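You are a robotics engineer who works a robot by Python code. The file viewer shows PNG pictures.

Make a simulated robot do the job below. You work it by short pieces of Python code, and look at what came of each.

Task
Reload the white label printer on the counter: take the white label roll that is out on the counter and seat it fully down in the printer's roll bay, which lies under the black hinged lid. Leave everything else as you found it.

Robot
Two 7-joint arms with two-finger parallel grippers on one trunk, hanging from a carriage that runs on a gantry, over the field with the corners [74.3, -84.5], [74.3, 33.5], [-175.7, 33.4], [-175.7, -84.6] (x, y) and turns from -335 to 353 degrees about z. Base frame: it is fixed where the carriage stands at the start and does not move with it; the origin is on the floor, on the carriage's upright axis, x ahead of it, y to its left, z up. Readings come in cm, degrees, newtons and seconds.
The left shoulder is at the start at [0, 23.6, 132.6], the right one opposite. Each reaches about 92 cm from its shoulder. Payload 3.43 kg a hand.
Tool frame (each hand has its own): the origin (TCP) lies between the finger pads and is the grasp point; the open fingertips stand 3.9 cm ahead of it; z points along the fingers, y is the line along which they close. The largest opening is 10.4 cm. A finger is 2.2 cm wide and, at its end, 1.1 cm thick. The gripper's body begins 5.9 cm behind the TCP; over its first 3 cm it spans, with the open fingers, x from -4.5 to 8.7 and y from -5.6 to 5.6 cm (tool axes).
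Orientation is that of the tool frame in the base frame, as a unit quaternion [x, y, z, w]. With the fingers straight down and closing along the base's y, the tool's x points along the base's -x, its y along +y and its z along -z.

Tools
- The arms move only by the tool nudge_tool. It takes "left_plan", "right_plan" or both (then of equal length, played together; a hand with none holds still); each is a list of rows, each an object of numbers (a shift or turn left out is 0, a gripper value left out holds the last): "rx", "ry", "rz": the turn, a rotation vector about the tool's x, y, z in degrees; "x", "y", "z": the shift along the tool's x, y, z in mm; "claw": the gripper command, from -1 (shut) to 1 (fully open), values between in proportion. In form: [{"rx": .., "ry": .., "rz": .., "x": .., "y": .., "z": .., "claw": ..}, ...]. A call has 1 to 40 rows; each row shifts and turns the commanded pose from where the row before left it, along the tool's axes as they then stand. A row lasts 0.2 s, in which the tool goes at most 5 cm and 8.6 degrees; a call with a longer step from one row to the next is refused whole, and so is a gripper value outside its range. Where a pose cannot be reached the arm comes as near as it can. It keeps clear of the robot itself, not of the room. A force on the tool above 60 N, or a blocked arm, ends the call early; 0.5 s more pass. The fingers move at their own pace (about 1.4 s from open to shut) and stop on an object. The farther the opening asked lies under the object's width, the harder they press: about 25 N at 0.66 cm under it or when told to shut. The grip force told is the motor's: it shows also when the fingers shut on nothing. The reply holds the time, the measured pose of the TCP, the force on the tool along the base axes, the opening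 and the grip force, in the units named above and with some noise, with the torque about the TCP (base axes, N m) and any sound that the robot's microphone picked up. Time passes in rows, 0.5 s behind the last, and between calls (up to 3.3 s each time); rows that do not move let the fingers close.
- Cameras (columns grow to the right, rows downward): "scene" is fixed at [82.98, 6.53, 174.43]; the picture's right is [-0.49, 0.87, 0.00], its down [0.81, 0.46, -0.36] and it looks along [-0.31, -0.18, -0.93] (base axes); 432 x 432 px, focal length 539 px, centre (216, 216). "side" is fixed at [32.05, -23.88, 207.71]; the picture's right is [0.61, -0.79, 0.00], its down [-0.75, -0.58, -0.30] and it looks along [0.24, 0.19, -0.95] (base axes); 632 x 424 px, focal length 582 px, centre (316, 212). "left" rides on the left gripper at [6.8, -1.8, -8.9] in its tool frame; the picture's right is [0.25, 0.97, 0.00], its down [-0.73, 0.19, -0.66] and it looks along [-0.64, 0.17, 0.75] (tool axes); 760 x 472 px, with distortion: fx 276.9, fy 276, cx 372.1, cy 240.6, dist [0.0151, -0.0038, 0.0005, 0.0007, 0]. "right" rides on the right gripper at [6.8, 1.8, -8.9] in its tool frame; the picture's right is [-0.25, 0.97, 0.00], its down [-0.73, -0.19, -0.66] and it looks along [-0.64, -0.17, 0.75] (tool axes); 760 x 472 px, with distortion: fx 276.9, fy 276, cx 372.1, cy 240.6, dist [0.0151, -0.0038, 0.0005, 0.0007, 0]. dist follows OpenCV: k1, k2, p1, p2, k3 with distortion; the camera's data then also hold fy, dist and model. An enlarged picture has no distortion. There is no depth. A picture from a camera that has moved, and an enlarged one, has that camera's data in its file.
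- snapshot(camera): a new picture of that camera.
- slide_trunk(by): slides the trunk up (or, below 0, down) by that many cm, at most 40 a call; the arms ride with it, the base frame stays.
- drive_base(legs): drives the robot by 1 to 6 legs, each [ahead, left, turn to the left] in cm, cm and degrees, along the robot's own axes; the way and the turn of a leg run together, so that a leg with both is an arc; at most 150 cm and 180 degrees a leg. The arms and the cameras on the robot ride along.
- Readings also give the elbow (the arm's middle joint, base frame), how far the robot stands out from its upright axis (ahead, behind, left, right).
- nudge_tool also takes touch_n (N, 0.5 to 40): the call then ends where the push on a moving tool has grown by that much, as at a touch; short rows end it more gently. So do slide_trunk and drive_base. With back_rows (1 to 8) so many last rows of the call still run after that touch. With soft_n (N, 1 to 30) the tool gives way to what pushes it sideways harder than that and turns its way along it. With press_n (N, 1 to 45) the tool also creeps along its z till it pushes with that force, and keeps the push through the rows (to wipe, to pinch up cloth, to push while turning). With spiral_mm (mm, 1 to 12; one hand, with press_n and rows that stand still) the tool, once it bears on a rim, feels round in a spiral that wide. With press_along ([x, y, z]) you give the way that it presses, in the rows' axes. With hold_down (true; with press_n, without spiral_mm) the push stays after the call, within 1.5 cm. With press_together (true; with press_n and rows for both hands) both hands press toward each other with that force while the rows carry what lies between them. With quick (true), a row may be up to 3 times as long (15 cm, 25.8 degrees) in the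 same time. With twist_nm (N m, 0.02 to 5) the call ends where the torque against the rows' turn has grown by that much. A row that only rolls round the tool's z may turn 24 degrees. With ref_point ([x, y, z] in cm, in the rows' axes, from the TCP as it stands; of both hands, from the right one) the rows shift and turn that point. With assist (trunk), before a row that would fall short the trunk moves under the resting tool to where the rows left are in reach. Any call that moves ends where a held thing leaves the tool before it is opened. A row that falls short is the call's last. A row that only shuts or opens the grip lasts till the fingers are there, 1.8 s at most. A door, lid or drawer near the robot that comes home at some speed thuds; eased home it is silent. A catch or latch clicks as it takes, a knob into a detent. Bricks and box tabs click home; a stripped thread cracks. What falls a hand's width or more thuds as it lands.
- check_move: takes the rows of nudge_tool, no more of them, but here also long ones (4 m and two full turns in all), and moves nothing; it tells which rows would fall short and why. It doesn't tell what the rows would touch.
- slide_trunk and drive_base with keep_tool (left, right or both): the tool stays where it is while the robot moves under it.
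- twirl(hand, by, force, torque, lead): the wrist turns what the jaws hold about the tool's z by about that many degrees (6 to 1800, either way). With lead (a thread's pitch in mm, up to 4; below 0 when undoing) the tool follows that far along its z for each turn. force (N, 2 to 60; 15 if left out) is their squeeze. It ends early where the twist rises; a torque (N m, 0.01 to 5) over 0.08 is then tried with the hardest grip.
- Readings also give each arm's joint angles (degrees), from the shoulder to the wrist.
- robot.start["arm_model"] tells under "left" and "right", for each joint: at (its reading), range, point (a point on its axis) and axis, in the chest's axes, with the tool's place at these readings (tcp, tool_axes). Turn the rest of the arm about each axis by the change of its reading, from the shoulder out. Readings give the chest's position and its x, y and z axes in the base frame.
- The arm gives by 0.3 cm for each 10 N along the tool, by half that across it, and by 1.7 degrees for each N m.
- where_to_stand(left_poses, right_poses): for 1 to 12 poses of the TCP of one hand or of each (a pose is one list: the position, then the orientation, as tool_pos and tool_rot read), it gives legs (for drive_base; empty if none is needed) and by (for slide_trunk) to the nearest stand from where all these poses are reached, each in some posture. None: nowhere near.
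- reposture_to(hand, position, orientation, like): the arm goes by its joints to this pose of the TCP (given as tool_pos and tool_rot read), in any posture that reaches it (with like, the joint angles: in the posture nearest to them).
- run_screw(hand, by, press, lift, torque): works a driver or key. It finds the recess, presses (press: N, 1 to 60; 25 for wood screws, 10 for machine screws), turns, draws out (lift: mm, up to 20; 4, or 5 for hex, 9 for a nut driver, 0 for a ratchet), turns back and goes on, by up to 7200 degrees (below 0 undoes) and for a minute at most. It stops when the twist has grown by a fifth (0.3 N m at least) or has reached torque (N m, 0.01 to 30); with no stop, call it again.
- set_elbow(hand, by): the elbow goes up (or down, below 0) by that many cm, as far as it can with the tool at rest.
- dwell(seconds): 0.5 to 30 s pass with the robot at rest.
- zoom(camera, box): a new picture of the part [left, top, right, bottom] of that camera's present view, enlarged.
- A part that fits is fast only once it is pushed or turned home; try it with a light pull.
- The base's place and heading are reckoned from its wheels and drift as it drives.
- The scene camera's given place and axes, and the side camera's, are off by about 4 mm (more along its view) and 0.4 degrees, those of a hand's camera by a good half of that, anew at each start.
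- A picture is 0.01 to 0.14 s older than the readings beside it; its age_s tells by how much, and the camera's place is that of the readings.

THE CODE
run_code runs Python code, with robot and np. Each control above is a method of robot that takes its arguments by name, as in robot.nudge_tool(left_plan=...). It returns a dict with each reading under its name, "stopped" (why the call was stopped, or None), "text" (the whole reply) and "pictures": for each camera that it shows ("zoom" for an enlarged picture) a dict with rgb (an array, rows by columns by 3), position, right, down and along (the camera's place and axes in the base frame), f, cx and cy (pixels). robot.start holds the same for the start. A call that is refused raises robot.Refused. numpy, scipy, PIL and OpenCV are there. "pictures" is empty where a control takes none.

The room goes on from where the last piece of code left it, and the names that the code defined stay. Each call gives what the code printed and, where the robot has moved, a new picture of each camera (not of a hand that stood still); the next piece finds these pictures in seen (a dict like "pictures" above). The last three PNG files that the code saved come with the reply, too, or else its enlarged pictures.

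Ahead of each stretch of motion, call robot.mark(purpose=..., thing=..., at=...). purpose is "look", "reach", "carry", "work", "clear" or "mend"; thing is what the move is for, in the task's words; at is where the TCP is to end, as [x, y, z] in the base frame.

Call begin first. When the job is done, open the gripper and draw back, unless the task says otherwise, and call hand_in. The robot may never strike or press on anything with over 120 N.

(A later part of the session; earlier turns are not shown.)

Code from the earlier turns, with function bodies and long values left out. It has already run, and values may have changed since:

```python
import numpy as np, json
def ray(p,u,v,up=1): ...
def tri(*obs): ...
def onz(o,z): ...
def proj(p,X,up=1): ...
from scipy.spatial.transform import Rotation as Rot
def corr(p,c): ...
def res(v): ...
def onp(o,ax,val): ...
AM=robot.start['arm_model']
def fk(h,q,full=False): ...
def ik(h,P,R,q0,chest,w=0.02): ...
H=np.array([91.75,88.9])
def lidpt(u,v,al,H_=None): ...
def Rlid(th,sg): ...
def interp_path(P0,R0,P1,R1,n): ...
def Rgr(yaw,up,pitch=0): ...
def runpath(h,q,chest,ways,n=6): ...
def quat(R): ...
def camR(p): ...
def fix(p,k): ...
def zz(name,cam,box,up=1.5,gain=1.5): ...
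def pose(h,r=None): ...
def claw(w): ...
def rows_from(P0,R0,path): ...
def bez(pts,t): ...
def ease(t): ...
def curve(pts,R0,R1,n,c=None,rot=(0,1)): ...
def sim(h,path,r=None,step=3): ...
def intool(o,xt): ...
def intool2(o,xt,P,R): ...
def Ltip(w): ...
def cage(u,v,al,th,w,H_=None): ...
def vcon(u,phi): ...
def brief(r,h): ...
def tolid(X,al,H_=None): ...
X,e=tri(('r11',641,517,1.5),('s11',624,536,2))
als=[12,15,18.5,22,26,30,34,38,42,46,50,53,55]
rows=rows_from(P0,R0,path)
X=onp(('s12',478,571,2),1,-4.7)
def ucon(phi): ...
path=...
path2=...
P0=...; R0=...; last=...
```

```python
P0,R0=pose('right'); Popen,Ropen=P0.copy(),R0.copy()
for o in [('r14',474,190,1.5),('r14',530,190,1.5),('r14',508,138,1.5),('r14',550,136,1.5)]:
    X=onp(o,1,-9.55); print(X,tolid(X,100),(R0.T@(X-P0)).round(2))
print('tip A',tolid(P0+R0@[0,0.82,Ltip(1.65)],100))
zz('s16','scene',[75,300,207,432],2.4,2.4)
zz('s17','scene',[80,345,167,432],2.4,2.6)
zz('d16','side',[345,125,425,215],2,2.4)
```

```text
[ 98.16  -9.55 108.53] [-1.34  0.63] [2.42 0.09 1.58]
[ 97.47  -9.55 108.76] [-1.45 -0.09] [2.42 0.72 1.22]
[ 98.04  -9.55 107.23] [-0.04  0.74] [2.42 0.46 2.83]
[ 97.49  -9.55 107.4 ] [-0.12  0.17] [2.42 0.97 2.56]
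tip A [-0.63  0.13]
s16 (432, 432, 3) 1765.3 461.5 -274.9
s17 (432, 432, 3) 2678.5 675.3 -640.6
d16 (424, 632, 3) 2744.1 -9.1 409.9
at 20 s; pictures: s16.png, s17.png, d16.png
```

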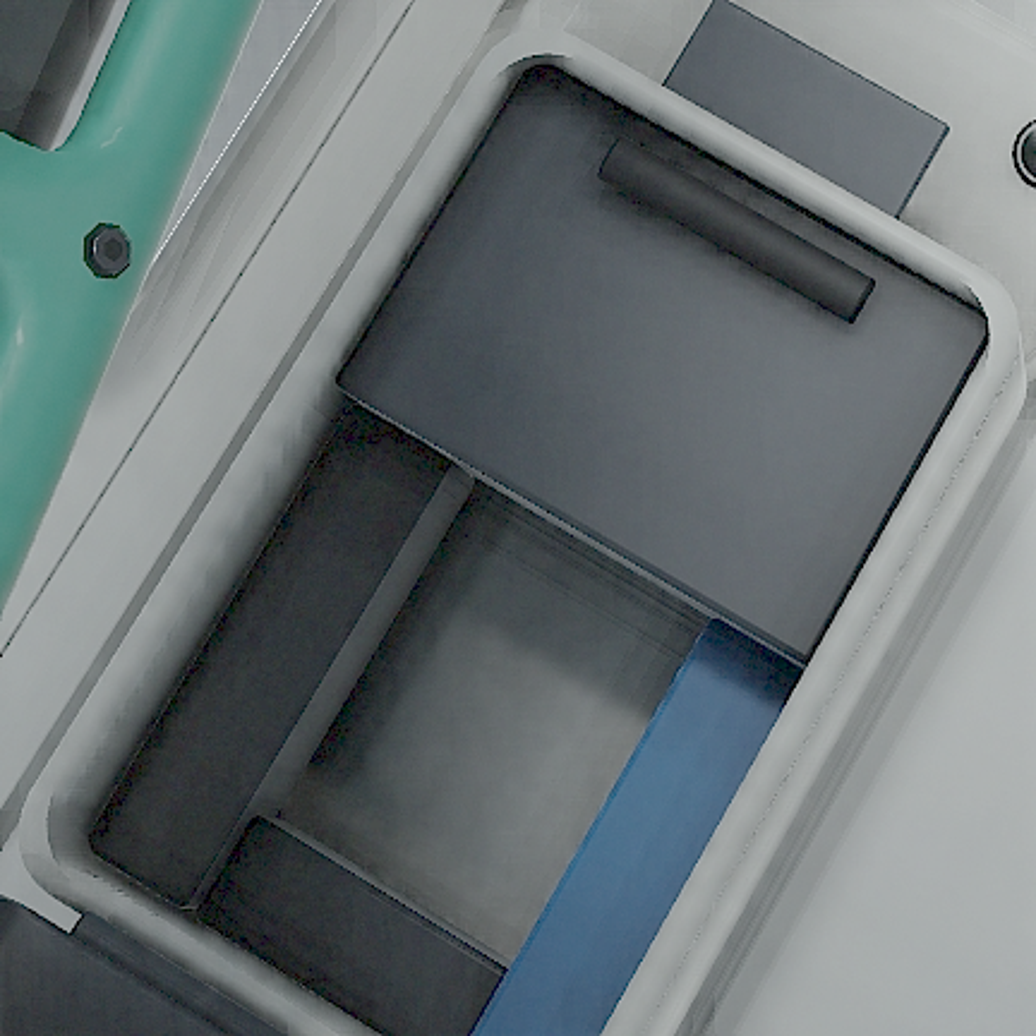

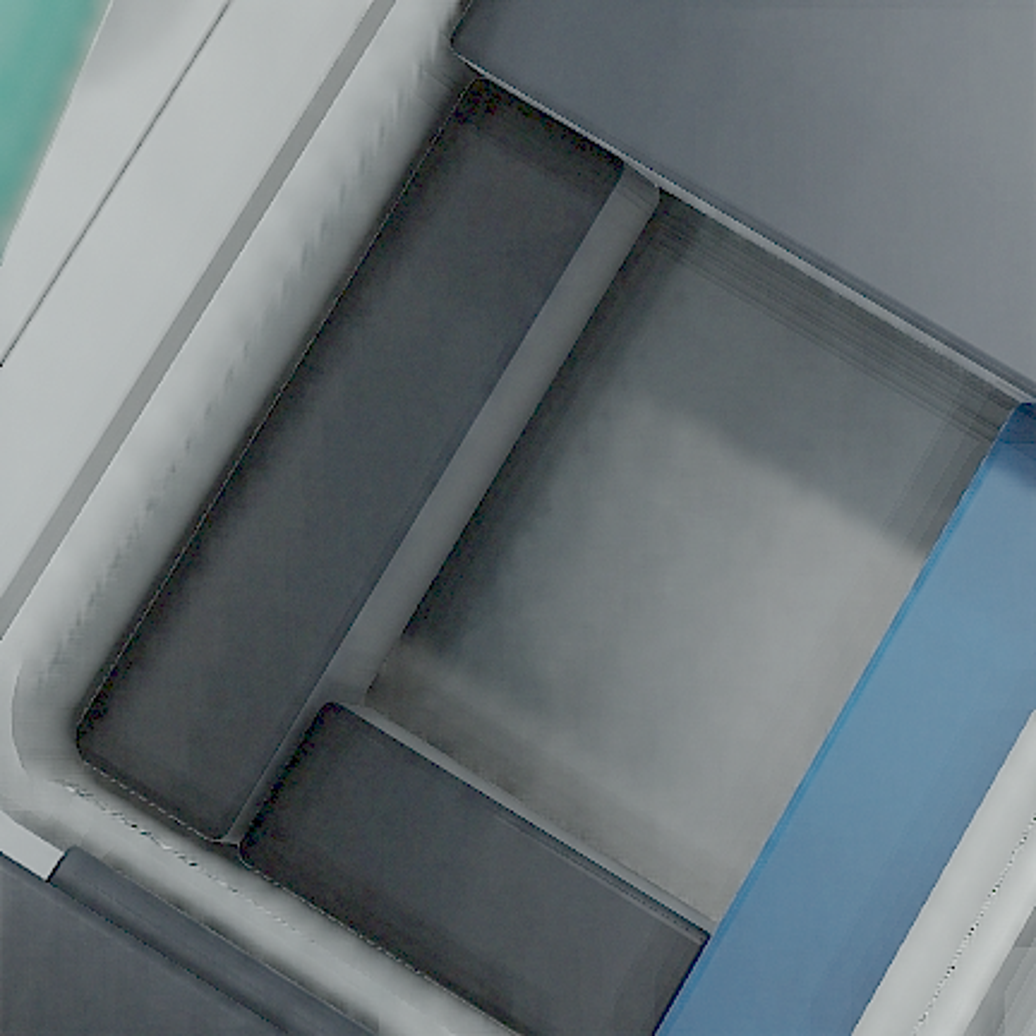

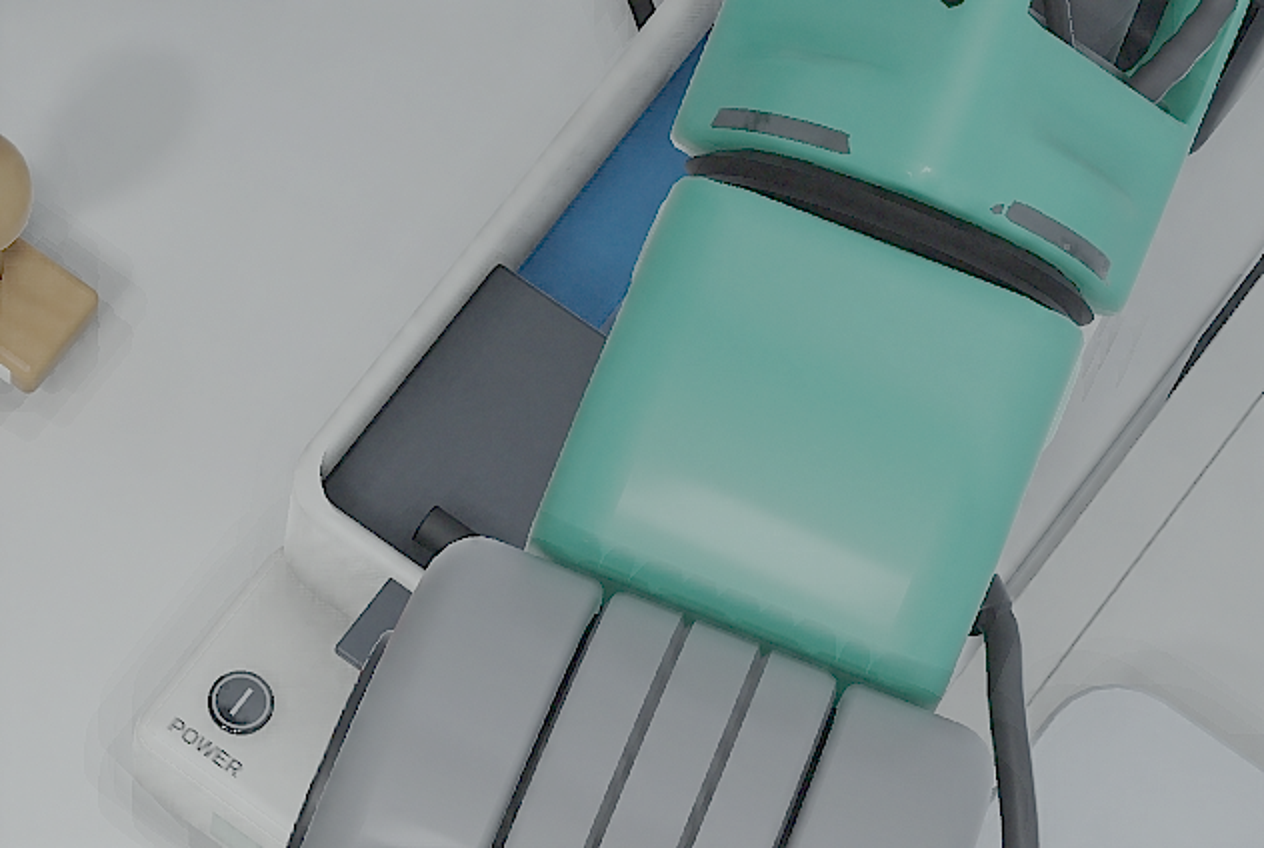

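```python
print('I now',onz(('d16',241,702,2),84.28),'lipb',onz(('s16',948,128,2.4),88.36))
print('deck corner +y',tri(('s16',806,660,2.4),('r15',820,385,1.5),('r13',473,531,1.5),('d16',500,266,2)))
print('blue inner top front',tri(('s16',714,620,2.4),('r15',789,252,1.5)))
print('rear block top at blue',tri(('s17',708,938,2.4),('r15',423,313,1.5)),' r13:',onp(('r13',200,378,1.5),1,-4.2))
print('blue inner top rear',tri(('r13',116,403,1.5),('r13',116,403,1.5)) if False else '')
for z in (83.5,84,84.5,85,85.5):
    print(z,'dark inner top',onz(('s17',622,165,2.4),z),onz(('s17',222,838,2.4),z),'r13',onz(('r13',225,105,1.5),z),onz(('r13',513,42,1.5),z),'r15',onz(('r15',437,30,1.5),z))
for z in (83.5,84,84.5,85,85.5):
    print(z,'blue inner top',onz(('s17',1020,405,2.4),z),onz(('s17',660,1030,2.4),z),'r13',onz(('r13',116,403,1.5),z),onz(('r13',480,380,1.5),z),'r15',onz(('r15',355,348,1.5),z))
for z in (80.5,81,81.5,82):
    print(z,'floor dark',onz(('s17',660,190,2.4),z),onz(('s17',365,700,2.4),z),'blue r15',onz(('r15',732,219,1.5),z),onz(('r15',425,288,1.5),z),'r13',onz(('r13',233,350,1.5),z),onz(('r13',485,330,1.5),z))
for z in (82,83,83.5,84,84.5,85): print(z,'rear block',onz(('s17',330,703,2.4),z),onz(('s17',708,938,2.4),z),onz(('s17',240,850,2.4),z),'r15',onz(('r15',430,170,1.5),z),'r13',onz(('r13',188,250,1.5),z))
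print('rim rear inner',onz(('s17',300,925,2.4),88.85),onz(('r15',354,200,1.5),88.85),'hinge',onz(('s17',58,865,2.4),89),onz(('r15',323,200,1.5),89))
print('deck -y',onz(('s16',338,381,2.4),87.5))
```

```text
I now [69.36 -2.83 84.28] lipb [70.57 -4.47 88.36]
deck corner +y (array([80.85, -1.68, 87.73]), [0.01, 0.06, 0.1, 0.04])
blue inner top front (array([81.05, -3.98, 84.94]), [0.01, 0.01])
rear block top at blue (array([88.86, -4.15, 84.04]), [0.06, 0.06])  r13: [88.74 -4.2  84.22]
blue inner top rear 
83.5 dark inner top [ 81.03 -10.62  83.5 ] [ 90.98 -10.52  83.5 ] r13 [ 88.   -10.03  83.5 ] [ 81.87 -10.    83.5 ] r15 [ 88.86 -10.06  83.5 ]
84 dark inner top [ 81.04 -10.53  84.  ] [ 90.93 -10.43  84.  ] r13 [ 87.79 -10.1   84.  ] [ 81.77 -10.06  84.  ] r15 [ 88.94 -10.11  84.  ]
84.5 dark inner top [ 81.06 -10.43  84.5 ] [ 90.89 -10.34  84.5 ] r13 [ 87.59 -10.16  84.5 ] [ 81.66 -10.12  84.5 ] r15 [ 89.03 -10.17  84.5 ]
85 dark inner top [ 81.07 -10.34  85.  ] [ 90.85 -10.24  85.  ] r13 [ 87.38 -10.22  85.  ] [ 81.55 -10.18  85.  ] r15 [ 89.11 -10.22  85.  ]
85.5 dark inner top [ 81.08 -10.24  85.5 ] [ 90.81 -10.15  85.5 ] r13 [ 87.17 -10.28  85.5 ] [ 81.45 -10.24  85.5 ] r15 [ 89.19 -10.27  85.5 ]
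83.5 blue inner top [81.03 -4.19 83.5 ] [90.1  -4.18 83.5 ] r13 [91.72 -3.45 83.5 ] [81.92 -3.43 83.5 ] r15 [90.52 -3.44 83.5 ]
84 blue inner top [81.04 -4.13 84.  ] [90.06 -4.12 84.  ] r13 [91.45 -3.62 84.  ] [81.81 -3.6  84.  ] r15 [90.58 -3.59 84.  ]
84.5 blue inner top [81.06 -4.07 84.5 ] [90.02 -4.06 84.5 ] r13 [91.18 -3.79 84.5 ] [81.7  -3.77 84.5 ] r15 [90.63 -3.74 84.5 ]
85 blue inner top [81.07 -4.02 85.  ] [89.99 -4.   85.  ] r13 [90.91 -3.96 85.  ] [81.59 -3.93 85.  ] r15 [90.69 -3.89 85.  ]
85.5 blue inner top [81.08 -3.96 85.5 ] [89.95 -3.94 85.5 ] r13 [90.64 -4.13 85.5 ] [81.49 -4.1  85.5 ] r15 [90.75 -4.03 85.5 ]
80.5 floor dark [ 80.99 -10.53  80.5 ] [ 88.77 -10.37  80.5 ] blue r15 [80.8 -3.8 80.5] [88.31 -3.78 80.5 ] r13 [89.33 -3.72 80.5 ] [82.55 -3.65 80.5 ]
81 floor dark [ 81.   -10.44  81.  ] [ 88.74 -10.28  81.  ] blue r15 [80.98 -3.93 81.  ] [88.39 -3.92 81.  ] r13 [89.12 -3.87 81.  ] [82.44 -3.8  81.  ]
81.5 floor dark [ 81.01 -10.35  81.5 ] [ 88.71 -10.19  81.5 ] blue r15 [81.16 -4.06 81.5 ] [88.48 -4.05 81.5 ] r13 [88.92 -4.02 81.5 ] [82.33 -3.95 81.5 ]
82 floor dark [ 81.02 -10.26  82.  ] [ 88.68 -10.1   82.  ] blue r15 [81.34 -4.19 82.  ] [88.56 -4.18 82.  ] r13 [88.71 -4.17 82.  ] [82.23 -4.1  82.  ]
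82 rear block [ 88.95 -10.5   82.  ] [88.93 -4.42 82.  ] [ 91.11 -10.51  82.  ] r15 [88.6  -6.98 82.  ] r13 [89.84 -6.81 82.  ]
83 rear block [ 88.89 -10.31  83.  ] [88.87 -4.3  83.  ] [ 91.03 -10.32  83.  ] r15 [88.76 -7.17 83.  ] r13 [89.39 -7.03 83.  ]
83.5 rear block [ 88.86 -10.22  83.5 ] [88.84 -4.24 83.5 ] [ 90.98 -10.23  83.5 ] r15 [88.84 -7.26 83.5 ] r13 [89.16 -7.14 83.5 ]
84 rear block [ 88.83 -10.13  84.  ] [88.8  -4.18 84.  ] [ 90.94 -10.14  84.  ] r15 [88.93 -7.35 84.  ] r13 [88.94 -7.25 84.  ]
84.5 rear block [ 88.79 -10.03  84.5 ] [88.77 -4.12 84.5 ] [ 90.9  -10.05  84.5 ] r15 [89.01 -7.45 84.5 ] r13 [88.71 -7.35 84.5 ]
85 rear block [88.76 -9.94 85.  ] [88.74 -4.06 85.  ] [90.85 -9.95 85.  ] r15 [89.09 -7.54 85.  ] r13 [88.48 -7.46 85.  ]
rim rear inner [90.88 -8.1  88.85] [91.22 -8.05 88.85] hinge [ 91.78 -11.09  89.  ] [91.87 -8.23 89.  ]
deck -y [ 80.89 -12.68  87.5 ]
at 20 s; pictures: none, as the robot has not moved
```

```python
def Rx(a): return Rot.from_euler('x',a,degrees=True).as_matrix()
def Ry(a): return Rot.from_euler('y',a,degrees=True).as_matrix()
def Rz(a): return Rot.from_euler('z',a,degrees=True).as_matrix()
Rdown=np.diag([-1.,1,-1])
RLg=Rlid(90,1)                 # left: fingers down, closing along x
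beta=55
Cr=np.array([68,-6,98.5])
RLh=Rx(-beta)@RLg
ax=Rx(-beta)@np.array([0,0,1.])   # roll axis, blue end
PLg=np.array([54.6,-5.95,86.4]); offL=86.4-82.98
PLh=Cr+ax*offL
def Rright(pitch): return Rx(90-beta)@Ry(-pitch)@Rdown
def segd(a,b,c,d):
    t=np.linspace(0,1,12)[:,None]; A=a+(b-a)*t; B=c+(d-c)*t
    return np.linalg.norm(A[:,None]-B[None],axis=2).min()
def links(h,q,ch):
    P,R,pts=fk(h,q,True); return [pts[1]+ch,pts[2]+ch,pts[3]+ch,pts[5]+ch,P-R[:,2]*8+ch]
def armgap(ql,qr,ch):
    a=links('left',ql,ch); b=links('right',qr,ch)
    return min(segd(a[i],a[i+1],b[j],b[j+1]) for i in range(4) for j in range(4))
def sim2(pl,pr,r=None,step=3,q=None):
    r=r or last; ql,qr=q or (np.array(r['left_joint angles'],float),np.array(r['right_joint angles'],float)); ch=np.array(r['chest position'])
    n=max(len(pl or []),len(pr or []))
    for i in range(n):
        el=er=0
        if pl: ql,el=ik('left',pl[i][0],pl[i][1],ql,ch)
        if pr: qr,er=ik('right',pr[i][0],pr[i][1],qr,ch)
        if i%step==0 or i==n-1 or max(el,er)>0.3: print(i,'L',round(el,1),ql.round(0),'R',round(er,1),qr.round(0),'gap',round(armgap(ql,qr,ch),1))
    return ql,qr
PL0,RL0=pose('left'); PR0,RR0=pose('right')
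RRh=Rright(15); print(RRh.round(2),ax)
PRh=Cr-RRh[:,2]*(0.9+Ltip(5.6)); PRw=PRh-RRh[:,2]*9
n=20
pr=curve([PR0,PR0-RR0[:,2]*9,np.array([84,-12,118.]),PRw],RR0,RRh,n,rot=(0.2,1))
PLa=PLg+[0,0,7.5]
pl=curve([PL0,PL0+[-15,-3,-3],PLa+[0,2,9],PLa],RL0,RLg,n)
q=sim2(pl,pr)
q=sim2(curve([PLa,PLg],RLg,RLg,3),None,q=q)
q=sim2(curve([PLg,PLg+[0,0,9],PLh],RLg,RLh,10,rot=(0.15,1)),None,q=q)
q=sim2(None,curve([PRw,PRh],RRh,RRh,3),q=q)
RRp=Ry(-10)@Rdown
q=sim2(curve([PLh,PLh+ax*10],RLh,RLh,3),None,q=q)
q=sim2(None,curve([PRh,np.array([84,-7,104.]),np.array([84.3,-7,96.])],RRh,RRp,6)+curve([np.array([84.3,-7,96.]),np.array([84.3,-7,88.7])],RRp,RRp,3),q=q)
```

```text
[[-0.97  0.    0.26]
 [ 0.15  0.82  0.55]
 [-0.21  0.57 -0.79]] [0.         0.81915204 0.57357644]
0 L 0.0 [ -6.  11.  80.  27. 106. 164. 109.] R 0.0 [-15.  49.  37.  20. 137. 118.  64.] gap 26.4
3 L 0.1 [-10.  -9.  95.  32. 106. 164. 101.] R 0.0 [-15.  45.  44.  21. 134. 124.  61.] gap 25.7
4 L 0.7 [-12. -16.  95.  40. 106. 164.  98.] R 0.0 [-14.  43.  47.  21. 133. 127.  60.] gap 25.3
5 L 1.1 [-14. -24.  95.  48. 106. 164.  95.] R 0.0 [-14.  41.  50.  23. 133. 131.  64.] gap 25.3
6 L 1.1 [-17. -30.  95.  55. 106. 164.  93.] R 0.0 [-13.  38.  53.  24. 133. 135.  67.] gap 25.2
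7 L 0.8 [-20. -36.  95.  60. 106. 164.  91.] R 0.0 [-11.  34.  57.  27. 133. 140.  71.] gap 24.8
8 L 0.4 [-24. -40.  95.  64. 106. 164.  90.] R 0.0 [-10.  28.  61.  30. 133. 144.  75.] gap 24.2
9 L 0.0 [-28. -43.  94.  68. 107. 163.  89.] R 0.0 [ -9.  22.  65.  34. 133. 148.  79.] gap 23.4
12 L 0.0 [-39. -44.  83.  77. 113. 156.  91.] R 0.0 [ -5.   0.  72.  55. 136. 156.  96.] gap 21.0
15 L 0.0 [-47. -41.  74.  79. 121. 147.  92.] R 0.0 [ -2. -19.  66.  84. 146. 155. 118.] gap 19.2
18 L 0.0 [-50. -38.  69.  78. 127. 139.  89.] R 0.0 [  2. -33.  54. 110. 159. 144. 141.] gap 15.3
19 L 0.0 [-50. -38.  67.  78. 128. 137.  88.] R 0.0 [  3. -37.  50. 116. 163. 139. 147.] gap 14.1
0 L 0.0 [-50. -37.  64.  78. 131. 133.  91.] R 0 [  3. -37.  50. 116. 163. 139. 147.] gap 14.2
2 L 0.0 [-50. -34.  57.  76. 138. 123.  98.] R 0 [  3. -37.  50. 116. 163. 139. 147.] gap 15.8
0 L 0.0 [-50. -35.  59.  76. 136. 125.  96.] R 0 [  3. -37.  50. 116. 163. 139. 147.] gap 15.2
3 L 0.0 [-42. -40.  59.  88. 151. 119.  93.] R 0 [  3. -37.  50. 116. 163. 139. 147.] gap 18.3
6 L 2.4 [-26.   3. -13. 131. 164. 130.  82.] R 0 [  3. -37.  50. 116. 163. 139. 147.] gap 20.2
7 L 5.1 [-23.   8. -13. 129. 164. 136.  76.] R 0 [  3. -37.  50. 116. 163. 139. 147.] gap 20.4
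8 L 7.4 [-19.  12. -13. 127. 164. 143.  70.] R 0 [  3. -37.  50. 116. 163. 139. 147.] gap 21.5
9 L 9.2 [-15.  15. -13. 124. 164. 148.  65.] R 0 [  3. -37.  50. 116. 163. 139. 147.] gap 23.0
0 L 0 [-15.  15. -13. 124. 164. 148.  65.] R 0.0 [ -0. -28.  35. 122. 164. 136. 151.] gap 21.0
2 L 0 [-15.  15. -13. 124. 164. 148.  65.] R 0.9 [ -7.  -1. -13. 140. 164. 130. 159.] gap 16.9
0 L 8.0 [-11.  15. -13. 125. 164. 154.  59.] R 0 [ -7.  -1. -13. 140. 164. 130. 159.] gap 19.8
1 L 6.2 [ -5.  14. -13. 127. 164. 160.  53.] R 0 [ -7.  -1. -13. 140. 164. 130. 159.] gap 23.3
2 L 4.7 [ -1.  14. -13. 128. 164. 164.  49.] R 0 [ -7.  -1. -13. 140. 164. 130. 159.] gap 25.8
0 L 0 [ -1.  14. -13. 128. 164. 164.  49.] R 0.0 [ -8.   7. -13. 133. 159. 132. 157.] gap 24.9
3 L 0 [ -1.  14. -13. 128. 164. 164.  49.] R 0.0 [-15.  30. -14. 106. 135. 137. 147.] gap 25.1
6 L 0 [ -1.  14. -13. 128. 164. 164.  49.] R 0.0 [-18.  33. -17.  96. 131. 128. 152.] gap 22.7
8 L 0 [ -1.  14. -13. 128. 164. 164.  49.] R 0.0 [-18.  32. -19.  91. 138. 117. 159.] gap 23.0
at 20 s; pictures: none, as the robot has not moved
```

```python
import time
def margins(h,q):
    rg=np.array(AM[h]['range']); m=np.minimum(q-rg[:,0],rg[:,1]-q); return m
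def track(h,q,path,ch):
    qs=[];em=0
    for it in path:
        q,e=ik(h,it[0],it[1],q,ch); qs.append(q); em=max(em,e)
    return np.array(qs),em
ch=np.array(last['chest position']); ql0=np.array(last['left_joint angles']); qr0=np.array(last['right_joint angles'])
RC=np.array([54.6,-5.95,82.98])
def via(R0,Rm,R1,n):
    from scipy.spatial.transform import Slerp
    a=Rot.from_matrix(R0.T@Rm).magnitude(); b=Rot.from_matrix(Rm.T@R1).magnitude()
    s=Slerp([0,a/(a+b),1],Rot.from_matrix([R0,Rm,R1])); return [s(ease(k/n)).as_matrix() for k in range(1,n+1)],np.degrees(a+b)
t0=time.time()
for p,psi in ((20,-25),(20,-40),(25,-35)):
    RLg=Rgr(psi,1,p); PLg=RC-RLg[:,2]*1.4; PLa=PLg-RLg[:,2]*7.5
    rv=Rot.from_matrix(RL0.T@RLg).as_rotvec(); print('geodesic',np.degrees(rv).round(0))
    Rm=Rz(-10)@Rlid(60,1)
    Rs,tot=via(RL0,Rm,RLg,14)
    pl=[(bez([PL0,PL0+[-15,-3,-8],PLa-RLg[:,2]*4+[0,2,9],PLa],ease((k+1)/14)),Rs[k]) for k in range(14)]
    qs,e=track('left',ql0,pl,ch); print(p,psi,'approach',round(tot),round(e,2),qs[-1].round(0),'min marg',np.min([margins('left',q) for q in qs],0).round(0))
    qs,e=track('left',qs[-1],curve([PLa,PLg],RLg,RLg,2),ch); qg=qs[-1]; print('   grasp',round(e,2),qg.round(0))
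    for Cr in (np.array([70,-6,96.]),np.array([76,-6,97.])):
      for yw in (0,15):
        RLh=Rz(yw-p)@Rlid(0,1); PLh=Cr-RLh[:,2]*1.4
        qs,e=track('left',qg,curve([PLg,PLg+[0,0,10],PLh],RLg,RLh,8,rot=(0.15,1)),ch); ql=qs[-1]
        RRh=Rz(yw)@Ry(-5)@Rdown; PRh=Cr-RRh[:,2]*3.8; PRw=PRh-RRh[:,2]*8
        qr,e2=track('right',qr0,curve([PR0,PR0-RR0[:,2]*9,np.array([84,-9,112.]),PRw],RR0,RRh,6)+curve([PRw,PRh],RRh,RRh,2),ch)
        print('   ',Cr,yw,'L',round(e,2),ql.round(0),'min q6',qs[:,5].min().round(0),'R',round(e2,2),qr[5].round(0),qr[-1].round(0),'gap',round(armgap(ql,qr[-1],ch),1),round(armgap(qg,qr[5],ch),1))
print(time.time()-t0)
```

```text
geodesic [  91.   20. -130.]
20 -25 approach 209 0.0 [-94. -59.  33.  98.  83.  76.  79.] min marg [12.  0.  9. 22. 29.  4. 66.]
   grasp 0.0 [-76. -50.  32.  90.  87.  56.  81.]
    [70. -6. 96.] 0 L 0.5 [-50. -16. -13. 117.  81.  35. 172.] min q6 35.0 R 0.0 [-25. -29.  83.  69. 103. 164. 130.] [-25. -24.  62.  78. 118. 147. 145.] gap 14.2 31.6
    [70. -6. 96.] 15 L 0.0 [-58. -28.  24.  90.  71.  62. 167.] min q6 56.0 R 0.0 [-24. -29.  82.  70. 105. 164. 115.] [-24. -23.  61.  80. 120. 147. 130.] gap 14.5 31.5
    [76. -6. 97.] 0 L 0.01 [-41. -14.  -2. 107.  85.  25. 172.] min q6 25.0 R 0.0 [-22. -11.  75.  59. 104. 164. 127.] [-22.  -9.  56.  70. 119. 147. 142.] gap 14.5 31.1
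    [76. -6. 97.] 15 L 0.0 [-50. -21.  24.  86.  75.  52. 168.] min q6 52.0 R 0.0 [-21. -13.  77.  58. 108. 161. 114.] [-21. -10.  59.  67. 122. 145. 128.] gap 14.5 31.4
geodesic [  83.   30. -118.]
20 -40 approach 220 0.0 [-76. -60.  17. 112.  85.  39.  88.] min marg [22.  0. 10. 15. 27.  4. 66.]
   grasp 0.0 [-62. -49.  20. 101.  92.  24.  83.]
    [70. -6. 96.] 0 L 0.5 [-50. -16. -13. 117.  81.  35. 172.] min q6 24.0 R 0.0 [-25. -29.  83.  69. 103. 164. 130.] [-25. -24.  62.  78. 118. 147. 145.] gap 14.2 34.1
    [70. -6. 96.] 15 L 0.0 [-58. -22.  13.  97.  72.  62. 166.] min q6 24.0 R 0.0 [-24. -29.  82.  70. 105. 164. 115.] [-24. -23.  61.  80. 120. 147. 130.] gap 14.5 34.0
    [76. -6. 97.] 0 L 0.01 [-41. -14.  -3. 107.  85.  25. 172.] min q6 21.0 R 0.0 [-22. -11.  75.  59. 104. 164. 127.] [-22.  -9.  56.  70. 119. 147. 142.] gap 14.5 32.9
    [76. -6. 97.] 15 L 0.0 [-50. -16.  13.  93.  76.  52. 166.] min q6 24.0 R 0.0 [-21. -13.  77.  58. 108. 161. 114.] [-21. -10.  59.  67. 122. 145. 128.] gap 14.5 33.3
geodesic [  80.   25. -125.]
25 -35 approach 216 0.0 [-81. -62.  24. 111.  96.  51.  74.] min marg [21.  0.  9. 17. 28.  4. 66.]
   grasp 0.0 [-66. -51.  26. 100. 104.  36.  69.]
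    [70. -6. 96.] 0 L 0.93 [-46. -17. -13. 119.  86.  24. 172.] min q6 22.0 R 0.0 [-25. -29.  83.  69. 103. 164. 130.] [-25. -24.  62.  78. 118. 147. 145.] gap 13.9 32.2
    [70. -6. 96.] 15 L 0.0 [-55. -25.  13.  99.  74.  53. 169.] min q6 36.0 R 0.0 [-24. -29.  82.  70. 105. 164. 115.] [-24. -23.  61.  80. 120. 147. 130.] gap 14.5 32.2
    [76. -6. 97.] 0 L 0.09 [-38. -10. -12. 113.  90.  15. 172.] min q6 15.0 R 0.0 [-22. -11.  75.  59. 104. 164. 127.] [-22.  -9.  56.  70. 119. 147. 142.] gap 14.4 31.4
    [76. -6. 97.] 15 L 0.0 [-47. -18.  13.  95.  79.  43. 169.] min q6 34.0 R 0.0 [-21. -13.  77.  58. 108. 161. 114.] [-21. -10.  59.  67. 122. 145. 128.] gap 14.5 31.7
4.738840103149414
at 20 s; pictures: none, as the robot has not moved
```

```python
p,psi=20,-30
RLg=Rgr(psi,1,p); PLg=RC-RLg[:,2]*1.4; PLa=PLg-RLg[:,2]*6.5
Rc=Rz(15)@Rx(15); Cr=np.array([77,-6.5,97.5])
RLh=Rc@Rz(-p)@Rlid(0,1); PLh=Cr-RLh[:,2]*1.4
RRh=Rc@Ry(-5)@Rdown; PRh=Cr-RRh[:,2]*3.8; PRw=PRh-RRh[:,2]*8
PL0,RL0=pose('left'); PR0,RR0=pose('right')
n=28
rv=Rot.from_matrix(RL0.T@RLg).as_rotvec(); a=np.linalg.norm(rv); rvl=-rv/a*(2*np.pi-a); print('turn',np.degrees(np.linalg.norm(rvl)))
pl=[]
for k in range(1,n+1):
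    t=ease(k/n)
    pl.append((bez([PL0,PL0+[-8,-2,-10],PLa-RLg[:,2]*1+[3,5,12],PLa],t),RL0@Rot.from_rotvec(rvl*t).as_matrix(),1.0))
nr=20
pr=curve([PR0,PR0-RR0[:,2]*9,np.array([84,-10,112.]),PRw],RR0,RRh,nr,rot=(0.22,1))
pr=[(P,R,claw(8.4) if i>=9 else None) for i,(P,R,_) in enumerate(pr)]
pr+= [pr[-1]]*(n-nr)
print([x[0].round(1).tolist() for x in pr[:12]])
q=sim2(pl,pr)
rl=rows_from(PL0,RL0,pl); rr=rows_from(PR0,RR0,pr)
print(max(np.linalg.norm([r['rx'],r['ry'],r['rz']]) for r in rl),max(np.linalg.norm([r['rx'],r['ry'],r['rz']]) for r in rr))
print([x[0].round(0).tolist() for x in pl[::3]])
q=sim2(curve([PLa,PLg],RLg,RLg,2),None,q=q)
pc=curve([PLg,PLg+[0,0,12],np.array([62,-6,98.]),PLh],RLg,RLh,12,rot=(0.12,1))
q=sim2(pc,None,q=q)
q=sim2(None,curve([PRw,PRh],RRh,RRh,2),q=q)
print(robot.check_move(left_plan=rl,right_plan=rr)['text'])
ex=rows_from(PLa,RLg,[(PLg,RLg)]+pc[1::2])
print(robot.check_move(left_plan=rl+ex,right_plan=rr+[{}]*len(ex))['text'])
```

```text
turn 204.2950170000133
[[97.7, -7.1, 110.9], [97.4, -7.2, 111.8], [97.0, -7.2, 112.5], [96.3, -7.3, 113.2], [95.6, -7.5, 113.8], [94.6, -7.6, 114.2], [93.5, -7.8, 114.4], [92.3, -8.0, 114.4], [90.9, -8.3, 114.3], [89.4, -8.5, 114.0], [87.9, -8.8, 113.5], [86.3, -9.0, 113.0]]
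0 L 0.0 [ -7.  13.  77.  28. 105. 162. 110.] R 0.0 [-15.  49.  37.  20. 137. 118.  64.] gap 25.6
3 L 0.0 [-12.  -1.  82.  37. 102. 153. 104.] R 0.0 [-15.  45.  44.  21. 134. 123.  61.] gap 22.3
6 L 0.0 [-20. -20.  85.  52. 100. 140. 100.] R 0.0 [-14.  39.  52.  23. 130. 132.  65.] gap 20.1
9 L 0.0 [-31. -41.  83.  71.  98. 125.  99.] R 0.0 [-13.  28.  61.  28. 126. 143.  75.] gap 19.4
12 L 0.0 [-45. -58.  76.  86.  95. 110. 100.] R 0.0 [-12.  14.  69.  35. 124. 152.  86.] gap 20.1
15 L 0.0 [-61. -66.  65.  95.  88. 102. 101.] R 0.0 [-11.   1.  73.  46. 123. 158.  98.] gap 22.2
18 L 0.0 [-76. -66.  53.  99.  82.  97.  97.] R 0.0 [-10.  -8.  72.  57. 124. 161. 109.] gap 26.3
21 L 0.0 [-86. -66.  46.  98.  80.  90.  93.] R 0.0 [-10.  -9.  71.  60. 125. 162. 112.] gap 29.6
24 L 0.0 [-90. -66.  43.  96.  81.  77.  88.] R 0.0 [-10.  -9.  71.  60. 125. 162. 112.] gap 31.6
27 L 0.0 [-87. -66.  41.  94.  83.  62.  85.] R 0.0 [-10.  -9.  71.  60. 125. 162. 112.] gap 33.2
8.747672833388318 6.080312163039
[[85.0, 18.0, 113.0], [82.0, 17.0, 111.0], [78.0, 15.0, 108.0], [73.0, 13.0, 105.0], [67.0, 10.0, 102.0], [61.0, 7.0, 99.0], [55.0, 4.0, 95.0], [51.0, 1.0, 92.0], [49.0, -1.0, 88.0], [48.0, -2.0, 86.0]]
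0 L 0.0 [-79. -62.  41.  91.  84.  53.  85.] R 0 [-10.  -9.  71.  60. 125. 162. 112.] gap 33.0
1 L 0.0 [-72. -57.  40.  86.  86.  46.  85.] R 0 [-10.  -9.  71.  60. 125. 162. 112.] gap 33.0
0 L 0.0 [-72. -59.  43.  89.  88.  46.  82.] R 0 [-10.  -9.  71.  60. 125. 162. 112.] gap 31.5
3 L 0.0 [-70. -60.  43.  96.  86.  49.  93.] R 0 [-10.  -9.  71.  60. 125. 162. 112.] gap 27.3
6 L 0.0 [-62. -51.  40.  96.  83.  51. 116.] R 0 [-10.  -9.  71.  60. 125. 162. 112.] gap 25.1
9 L 0.0 [-53. -35.  38.  87.  83.  52. 136.] R 0 [-10.  -9.  71.  60. 125. 162. 112.] gap 23.3
11 L 0.0 [-49. -25.  36.  80.  84.  53. 146.] R 0 [-10.  -9.  71.  60. 125. 162. 112.] gap 21.2
0 L 0 [-49. -25.  36.  80.  84.  53. 146.] R 0.0 [-11.  -8.  62.  66. 132. 153. 120.] gap 17.7
1 L 0 [-49. -25.  36.  80.  84.  53. 146.] R 0.0 [-12.  -8.  55.  69. 139. 144. 127.] gap 14.5
every row is in reach
every row is in reach
at 20 s; pictures: scene, side
```

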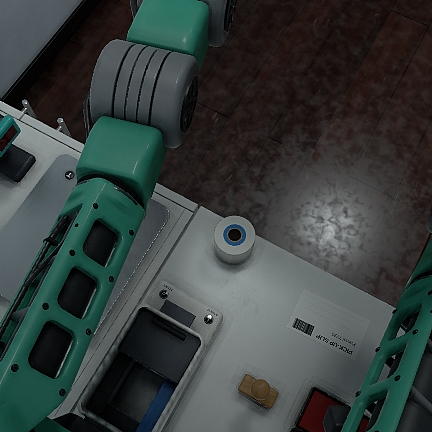

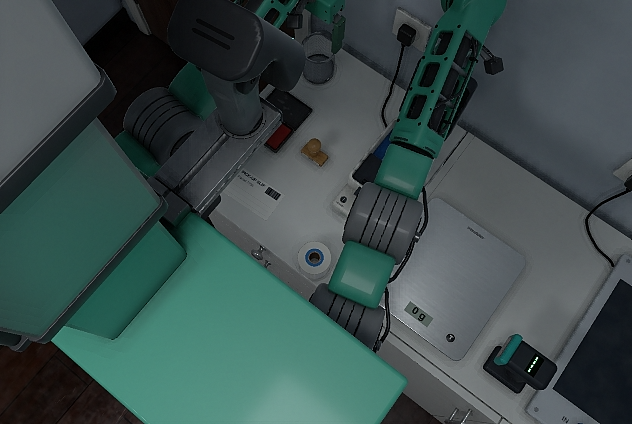

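```python
def boxpts(lo,hi,n=4):
    g=np.meshgrid(*[np.linspace(a,b,n) for a,b in zip(lo,hi)]); return np.c_[g[0].ravel(),g[1].ravel(),g[2].ravel()]
def handpts(w,h):
    L=Ltip(w); s=1 if h=='right' else -1
    return np.vstack([boxpts([-1.1,w/2,L-3],[1.1,w/2+1.1,L]),boxpts([-1.1,-w/2-1.1,L-3],[1.1,-w/2,L]),
      boxpts([-1.1,w/2,-5.9],[1.1,w/2+1.8,L-3]),boxpts([-1.1,-w/2-1.8,-5.9],[1.1,-w/2,L-3]),
      boxpts([-2.5,-5.6,-11],[2.5,5.6,-5.9]),boxpts([-4.6,-2.5,-11],[-2.5,2.5,-5.9]),boxpts([5,s*1.8-2,-11],[8.7,s*1.8+2,-6.5]),boxpts([-5,-5,-26],[5,5,-11])])
def dbox(X,lo,hi):
    d=np.maximum(np.array(lo)-X,X-np.array(hi)); return np.linalg.norm(np.maximum(d,0),axis=1)+np.minimum(d.max(1),0)
def clear(path,w,h,al=100,roll=True):
    out={}
    for i,it in enumerate(path):
        ww=w[i] if hasattr(w,'__len__') else w
        X=handpts(ww,h)@it[1].T+it[0]
        D={'counter':dbox(X,[50.7,-150,0],[104,28,80.2]),'wall':104-X[:,0],'body':dbox(X,[72.6,-13.3,80],[91.7,-1,88.9]),'nose':dbox(X,[66.3,-13.2,80],[72.6,-1,84.4]),'lip':dbox(X,[70.5,-10,88],[72.6,-4.3,88.4]),'stamp':dbox(X,[71,6,80],[79,15,87]),'scale':dbox(X,[56,-48,80],[85,-19,84])}
        c,s=np.cos(np.radians(al)),np.sin(np.radians(al)); x=X[:,0]-H[0]; z=X[:,2]-H[1]
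        Y=np.c_[x*c-z*s+H[0],X[:,1],x*s+z*c+H[1]]
        D['lid']=dbox(Y,[72.65,-13.3,88.9],[91.7,-1,92.7]); D['tab']=dbox(Y,[71.4,-9.7,90.9],[72.65,-4.6,91.45])
        if roll:
            d=np.c_[np.linalg.norm(X[:,:2]-RC[:2],axis=1)-3.6,abs(X[:,2]-83)-2.8]; D['roll']=np.linalg.norm(np.maximum(d,0),axis=1)+np.minimum(d.max(1),0)
        for k,v in D.items():
            if k not in out or v.min()<out[k][0]: out[k]=(round(float(v.min()),2),i)
    return out
n=30; pl=[]
for k in range(1,n+1):
    t=ease(k/n)
    pl.append((bez([PL0,PL0+[-8,-2,-10],PLa-RLg[:,2]*1+[3,5,12],PLa],t),RL0@Rot.from_rotvec(rvl*t).as_matrix(),1.0))
pr=pr[:nr]+[pr[nr-1]]*(n-nr)
print(clear(pl,10.4,'left'))
print(clear(pr[1:],[1.6]*8+[8.4]*30,'right'))
print(clear([(PLg,RLg)]+pc,[10.4]+[7.2]*20,'left',roll=False))
rl=rows_from(PL0,RL0,pl); rr=rows_from(PR0,RR0,pr)
print(max(np.linalg.norm([r['rx'],r['ry'],r['rz']]) for r in rl))
print(robot.check_move(left_plan=rl,right_plan=rr)['text'])
```

```text
{'counter': (3.12, 29), 'wall': (14.14, 0), 'body': (13.14, 17), 'nose': (11.75, 29), 'lip': (12.99, 19), 'stamp': (9.76, 12), 'scale': (12.02, 29), 'lid': (15.96, 0), 'tab': (19.82, 0), 'roll': (1.2, 26)}
{'counter': (23.86, 28), 'wall': (2.24, 0), 'body': (15.17, 28), 'nose': (20.18, 18), 'lip': (16.75, 18), 'stamp': (22.15, 18), 'scale': (20.68, 28), 'lid': (1.78, 0), 'tab': (1.01, 0), 'roll': (26.52, 28)}
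{'counter': (0.9, 0), 'wall': (24.77, 12), 'body': (3.22, 12), 'nose': (6.21, 0), 'lip': (3.84, 11), 'stamp': (10.06, 12), 'scale': (6.62, 0), 'lid': (13.68, 12), 'tab': (18.56, 12)}
8.166029022725795
every row is in reach
at 20 s; pictures: scene, side
```

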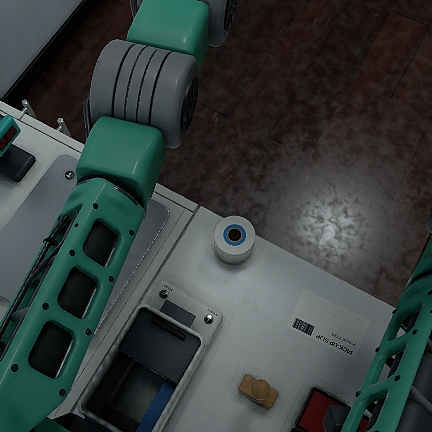

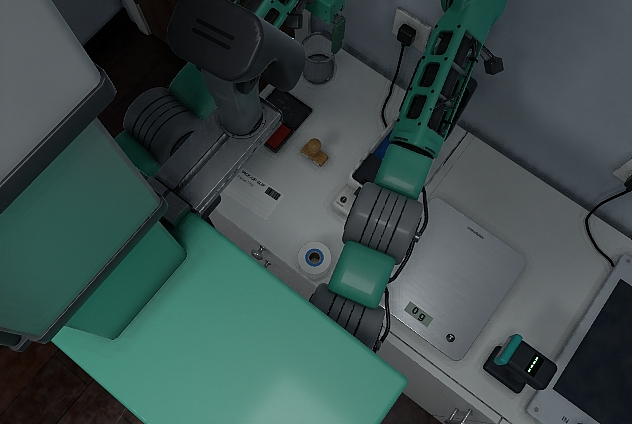

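```python
PLa=PLg-RLg[:,2]*7.0
pl=[]
for k in range(1,n+1):
    t=ease(k/n)
    pl.append((bez([PL0,PL0+[-8,-2,-9],PLa-RLg[:,2]*3+[1.5,4,13],PLa],t),RL0@Rot.from_rotvec(rvl*t).as_matrix(),1.0))
print(clear(pl,10.4,'left'))
rl=rows_from(PL0,RL0,pl)
c=robot.check_move(left_plan=rl,right_plan=rr)['text']; print(c)
if c.startswith('every row is in reach'):
    robot.mark(purpose='reach',thing='white label roll',at=PLa.round(1).tolist())
    last=robot.nudge_tool(left_plan=rl,right_plan=rr); brief(last,'left'); brief(last,'right')
    zz('l20','left',[230,60,530,300],1.5)
    zz('s20','scene',[180,180,280,280],2)
```

```text
{'counter': (3.29, 29), 'wall': (14.15, 0), 'body': (15.0, 17), 'nose': (12.21, 29), 'lip': (14.95, 19), 'stamp': (11.19, 12), 'scale': (12.48, 29), 'lid': (15.97, 0), 'tab': (19.83, 0), 'roll': (2.18, 26)}
every row is in reach
stopped None | t 26.3 pos [47.88, -2.02, 85.73] rot [0.791, -0.21, 0.555, 0.149] F [-0.9, -0.1, 0.7] T [-0.03, 0.04, 0.0] w 10.4 gf 0.0 q [-88.4, -67.1, 38.5, 101.2, 84.8, 64.9, 80.4]
    left joints allow a turn about the tool's z of: [250.0, -90.0]
    right joints allow a turn about the tool's z of: [60.0, -290.0]
    chest position: [29.92, -0.14, 130.27]
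stopped None | t 26.3 pos [76.73, -9.57, 108.77] rot [-0.127, 0.983, 0.133, 0.027] F [0.4, -0.3, 0.9] T [0.01, 0.03, 0.02] w 8.43 gf 0.0 q [-10.3, -13.2, 87.2, 46.3, 130.9, 154.8, 117.4]
    left joints allow a turn about the tool's z of: [250.0, -90.0]
    right joints allow a turn about the tool's z of: [60.0, -290.0]
    chest position: [29.92, -0.14, 130.27]
l20 (473, 760, 3) 545.6 364.9 355.2
s20 (432, 432, 3) 2330.3 155.5 155.5
at 26 s; pictures: scene, right, left, side, l20.png, s20.png
```

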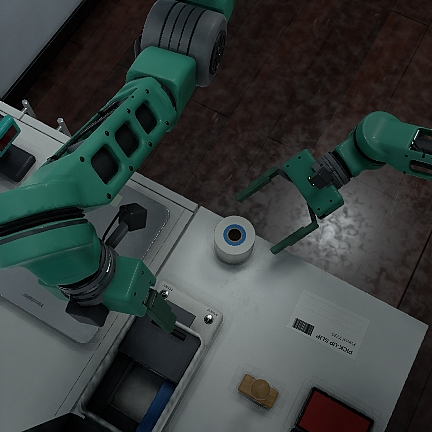

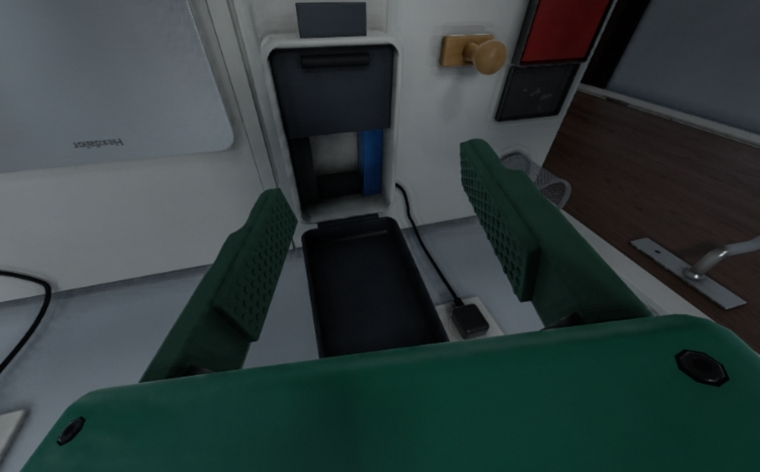

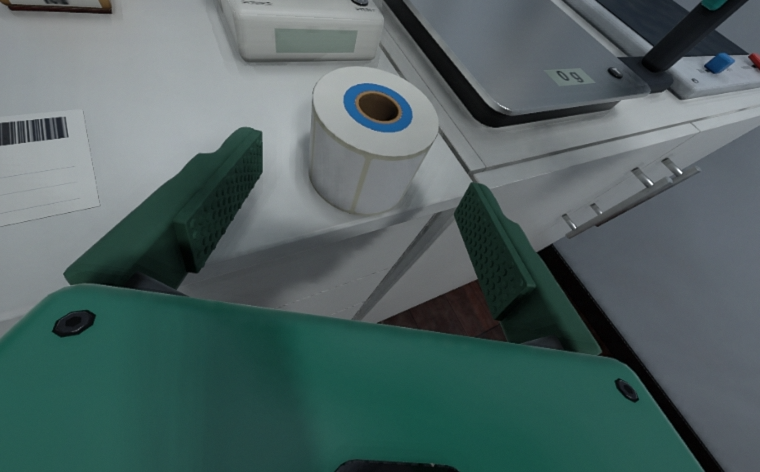

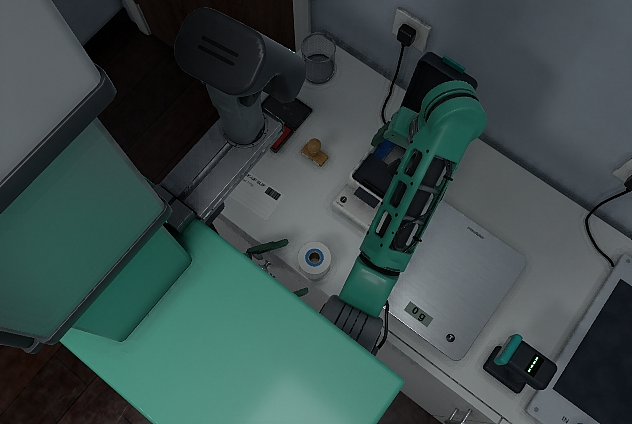

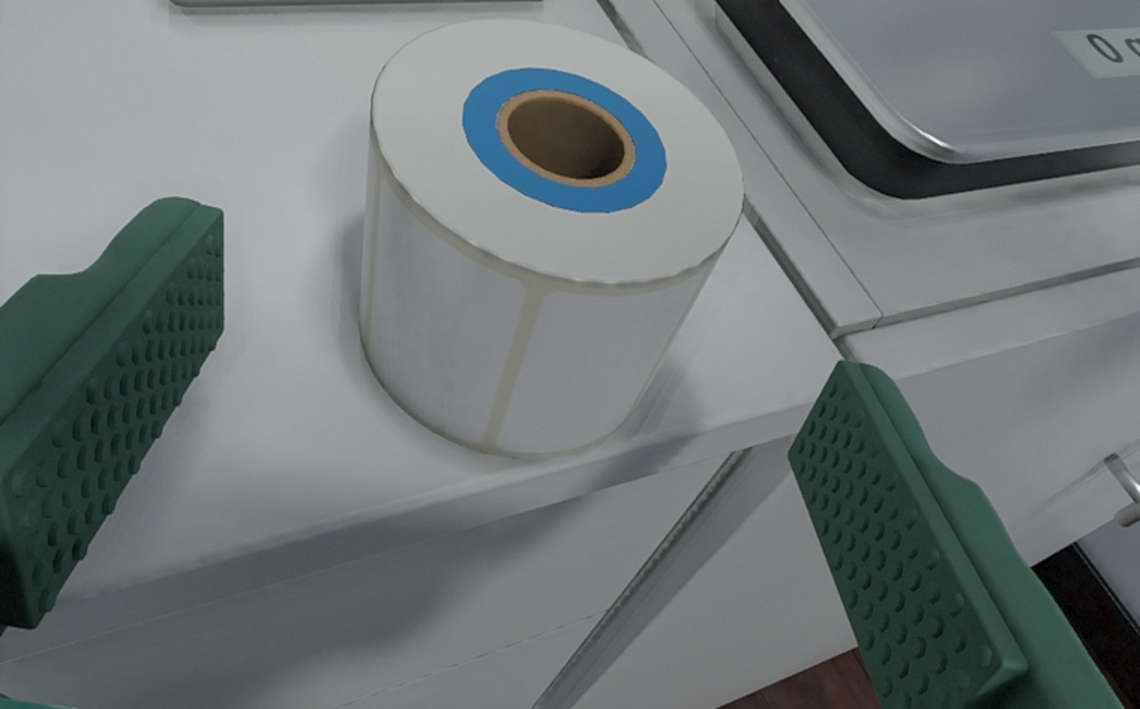

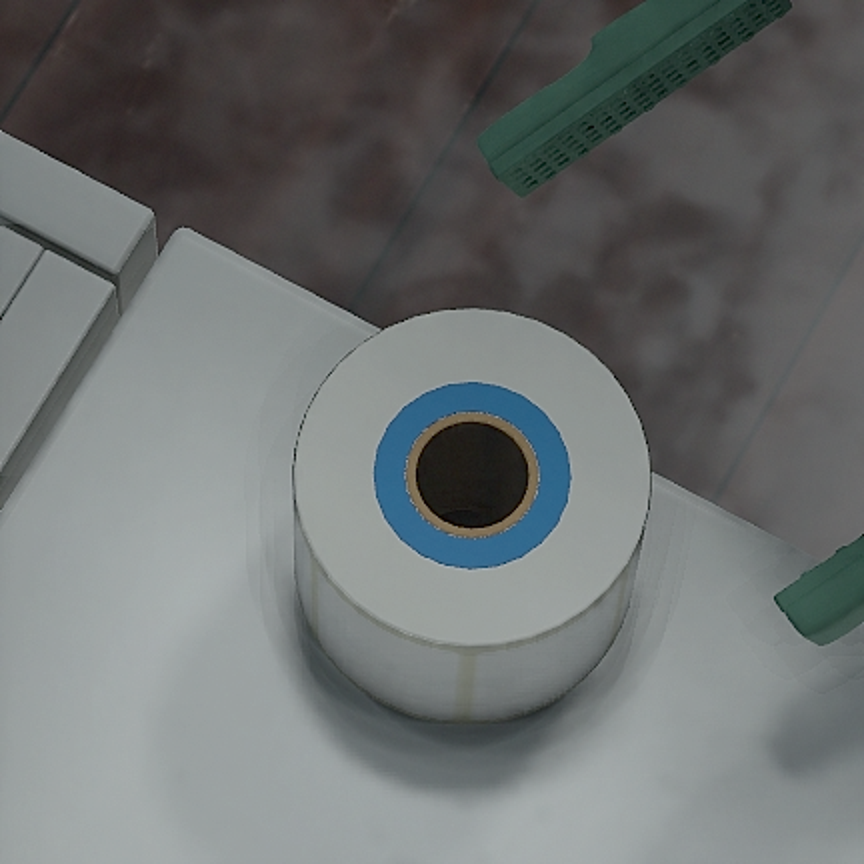

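```python
print(tri(('l20',565,138,1.5),('s20',472,475,2),('d3',626,394,2)))
def fitcirc(P):
    A=np.c_[2*P[:,:2],np.ones(len(P))]; s=np.linalg.lstsq(A,(P[:,:2]**2).sum(1),rcond=None)[0]; return s[:2].round(2),round(np.sqrt(s[2]+s[0]**2+s[1]**2),2)
top=[(371,105),(400,45),(495,19),(620,47),(715,125),(744,195),(700,262),(610,282),(500,258),(410,195)]
for z in (85.5,85.75,86): print(z,fitcirc(np.array([onz(('l20',u,v,1.5),z) for u,v in top])))
bot=[(360,325),(380,378),(430,427),(487,452),(540,457),(600,442)]
for z in (80.0,80.2): print(z,fitcirc(np.array([onz(('l20',u,v,1.5),z) for u,v in bot])))
zz('r21','right',[255,100,425,240],1.5,2.6)
```

```text
(array([54.72, -5.89, 85.64]), [0.4, 0.23, 0.18])
85.5 (array([55.05, -5.64]), np.float64(3.71))
85.75 (array([54.75, -5.43]), np.float64(3.62))
86 (array([54.46, -5.21]), np.float64(3.52))
80.0 (array([54.95, -5.69]), np.float64(3.73))
80.2 (array([54.79, -5.56]), np.float64(3.67))
r21 (473, 760, 3) 933.9 487.9 474.4
at 26 s; pictures: r21.png
```

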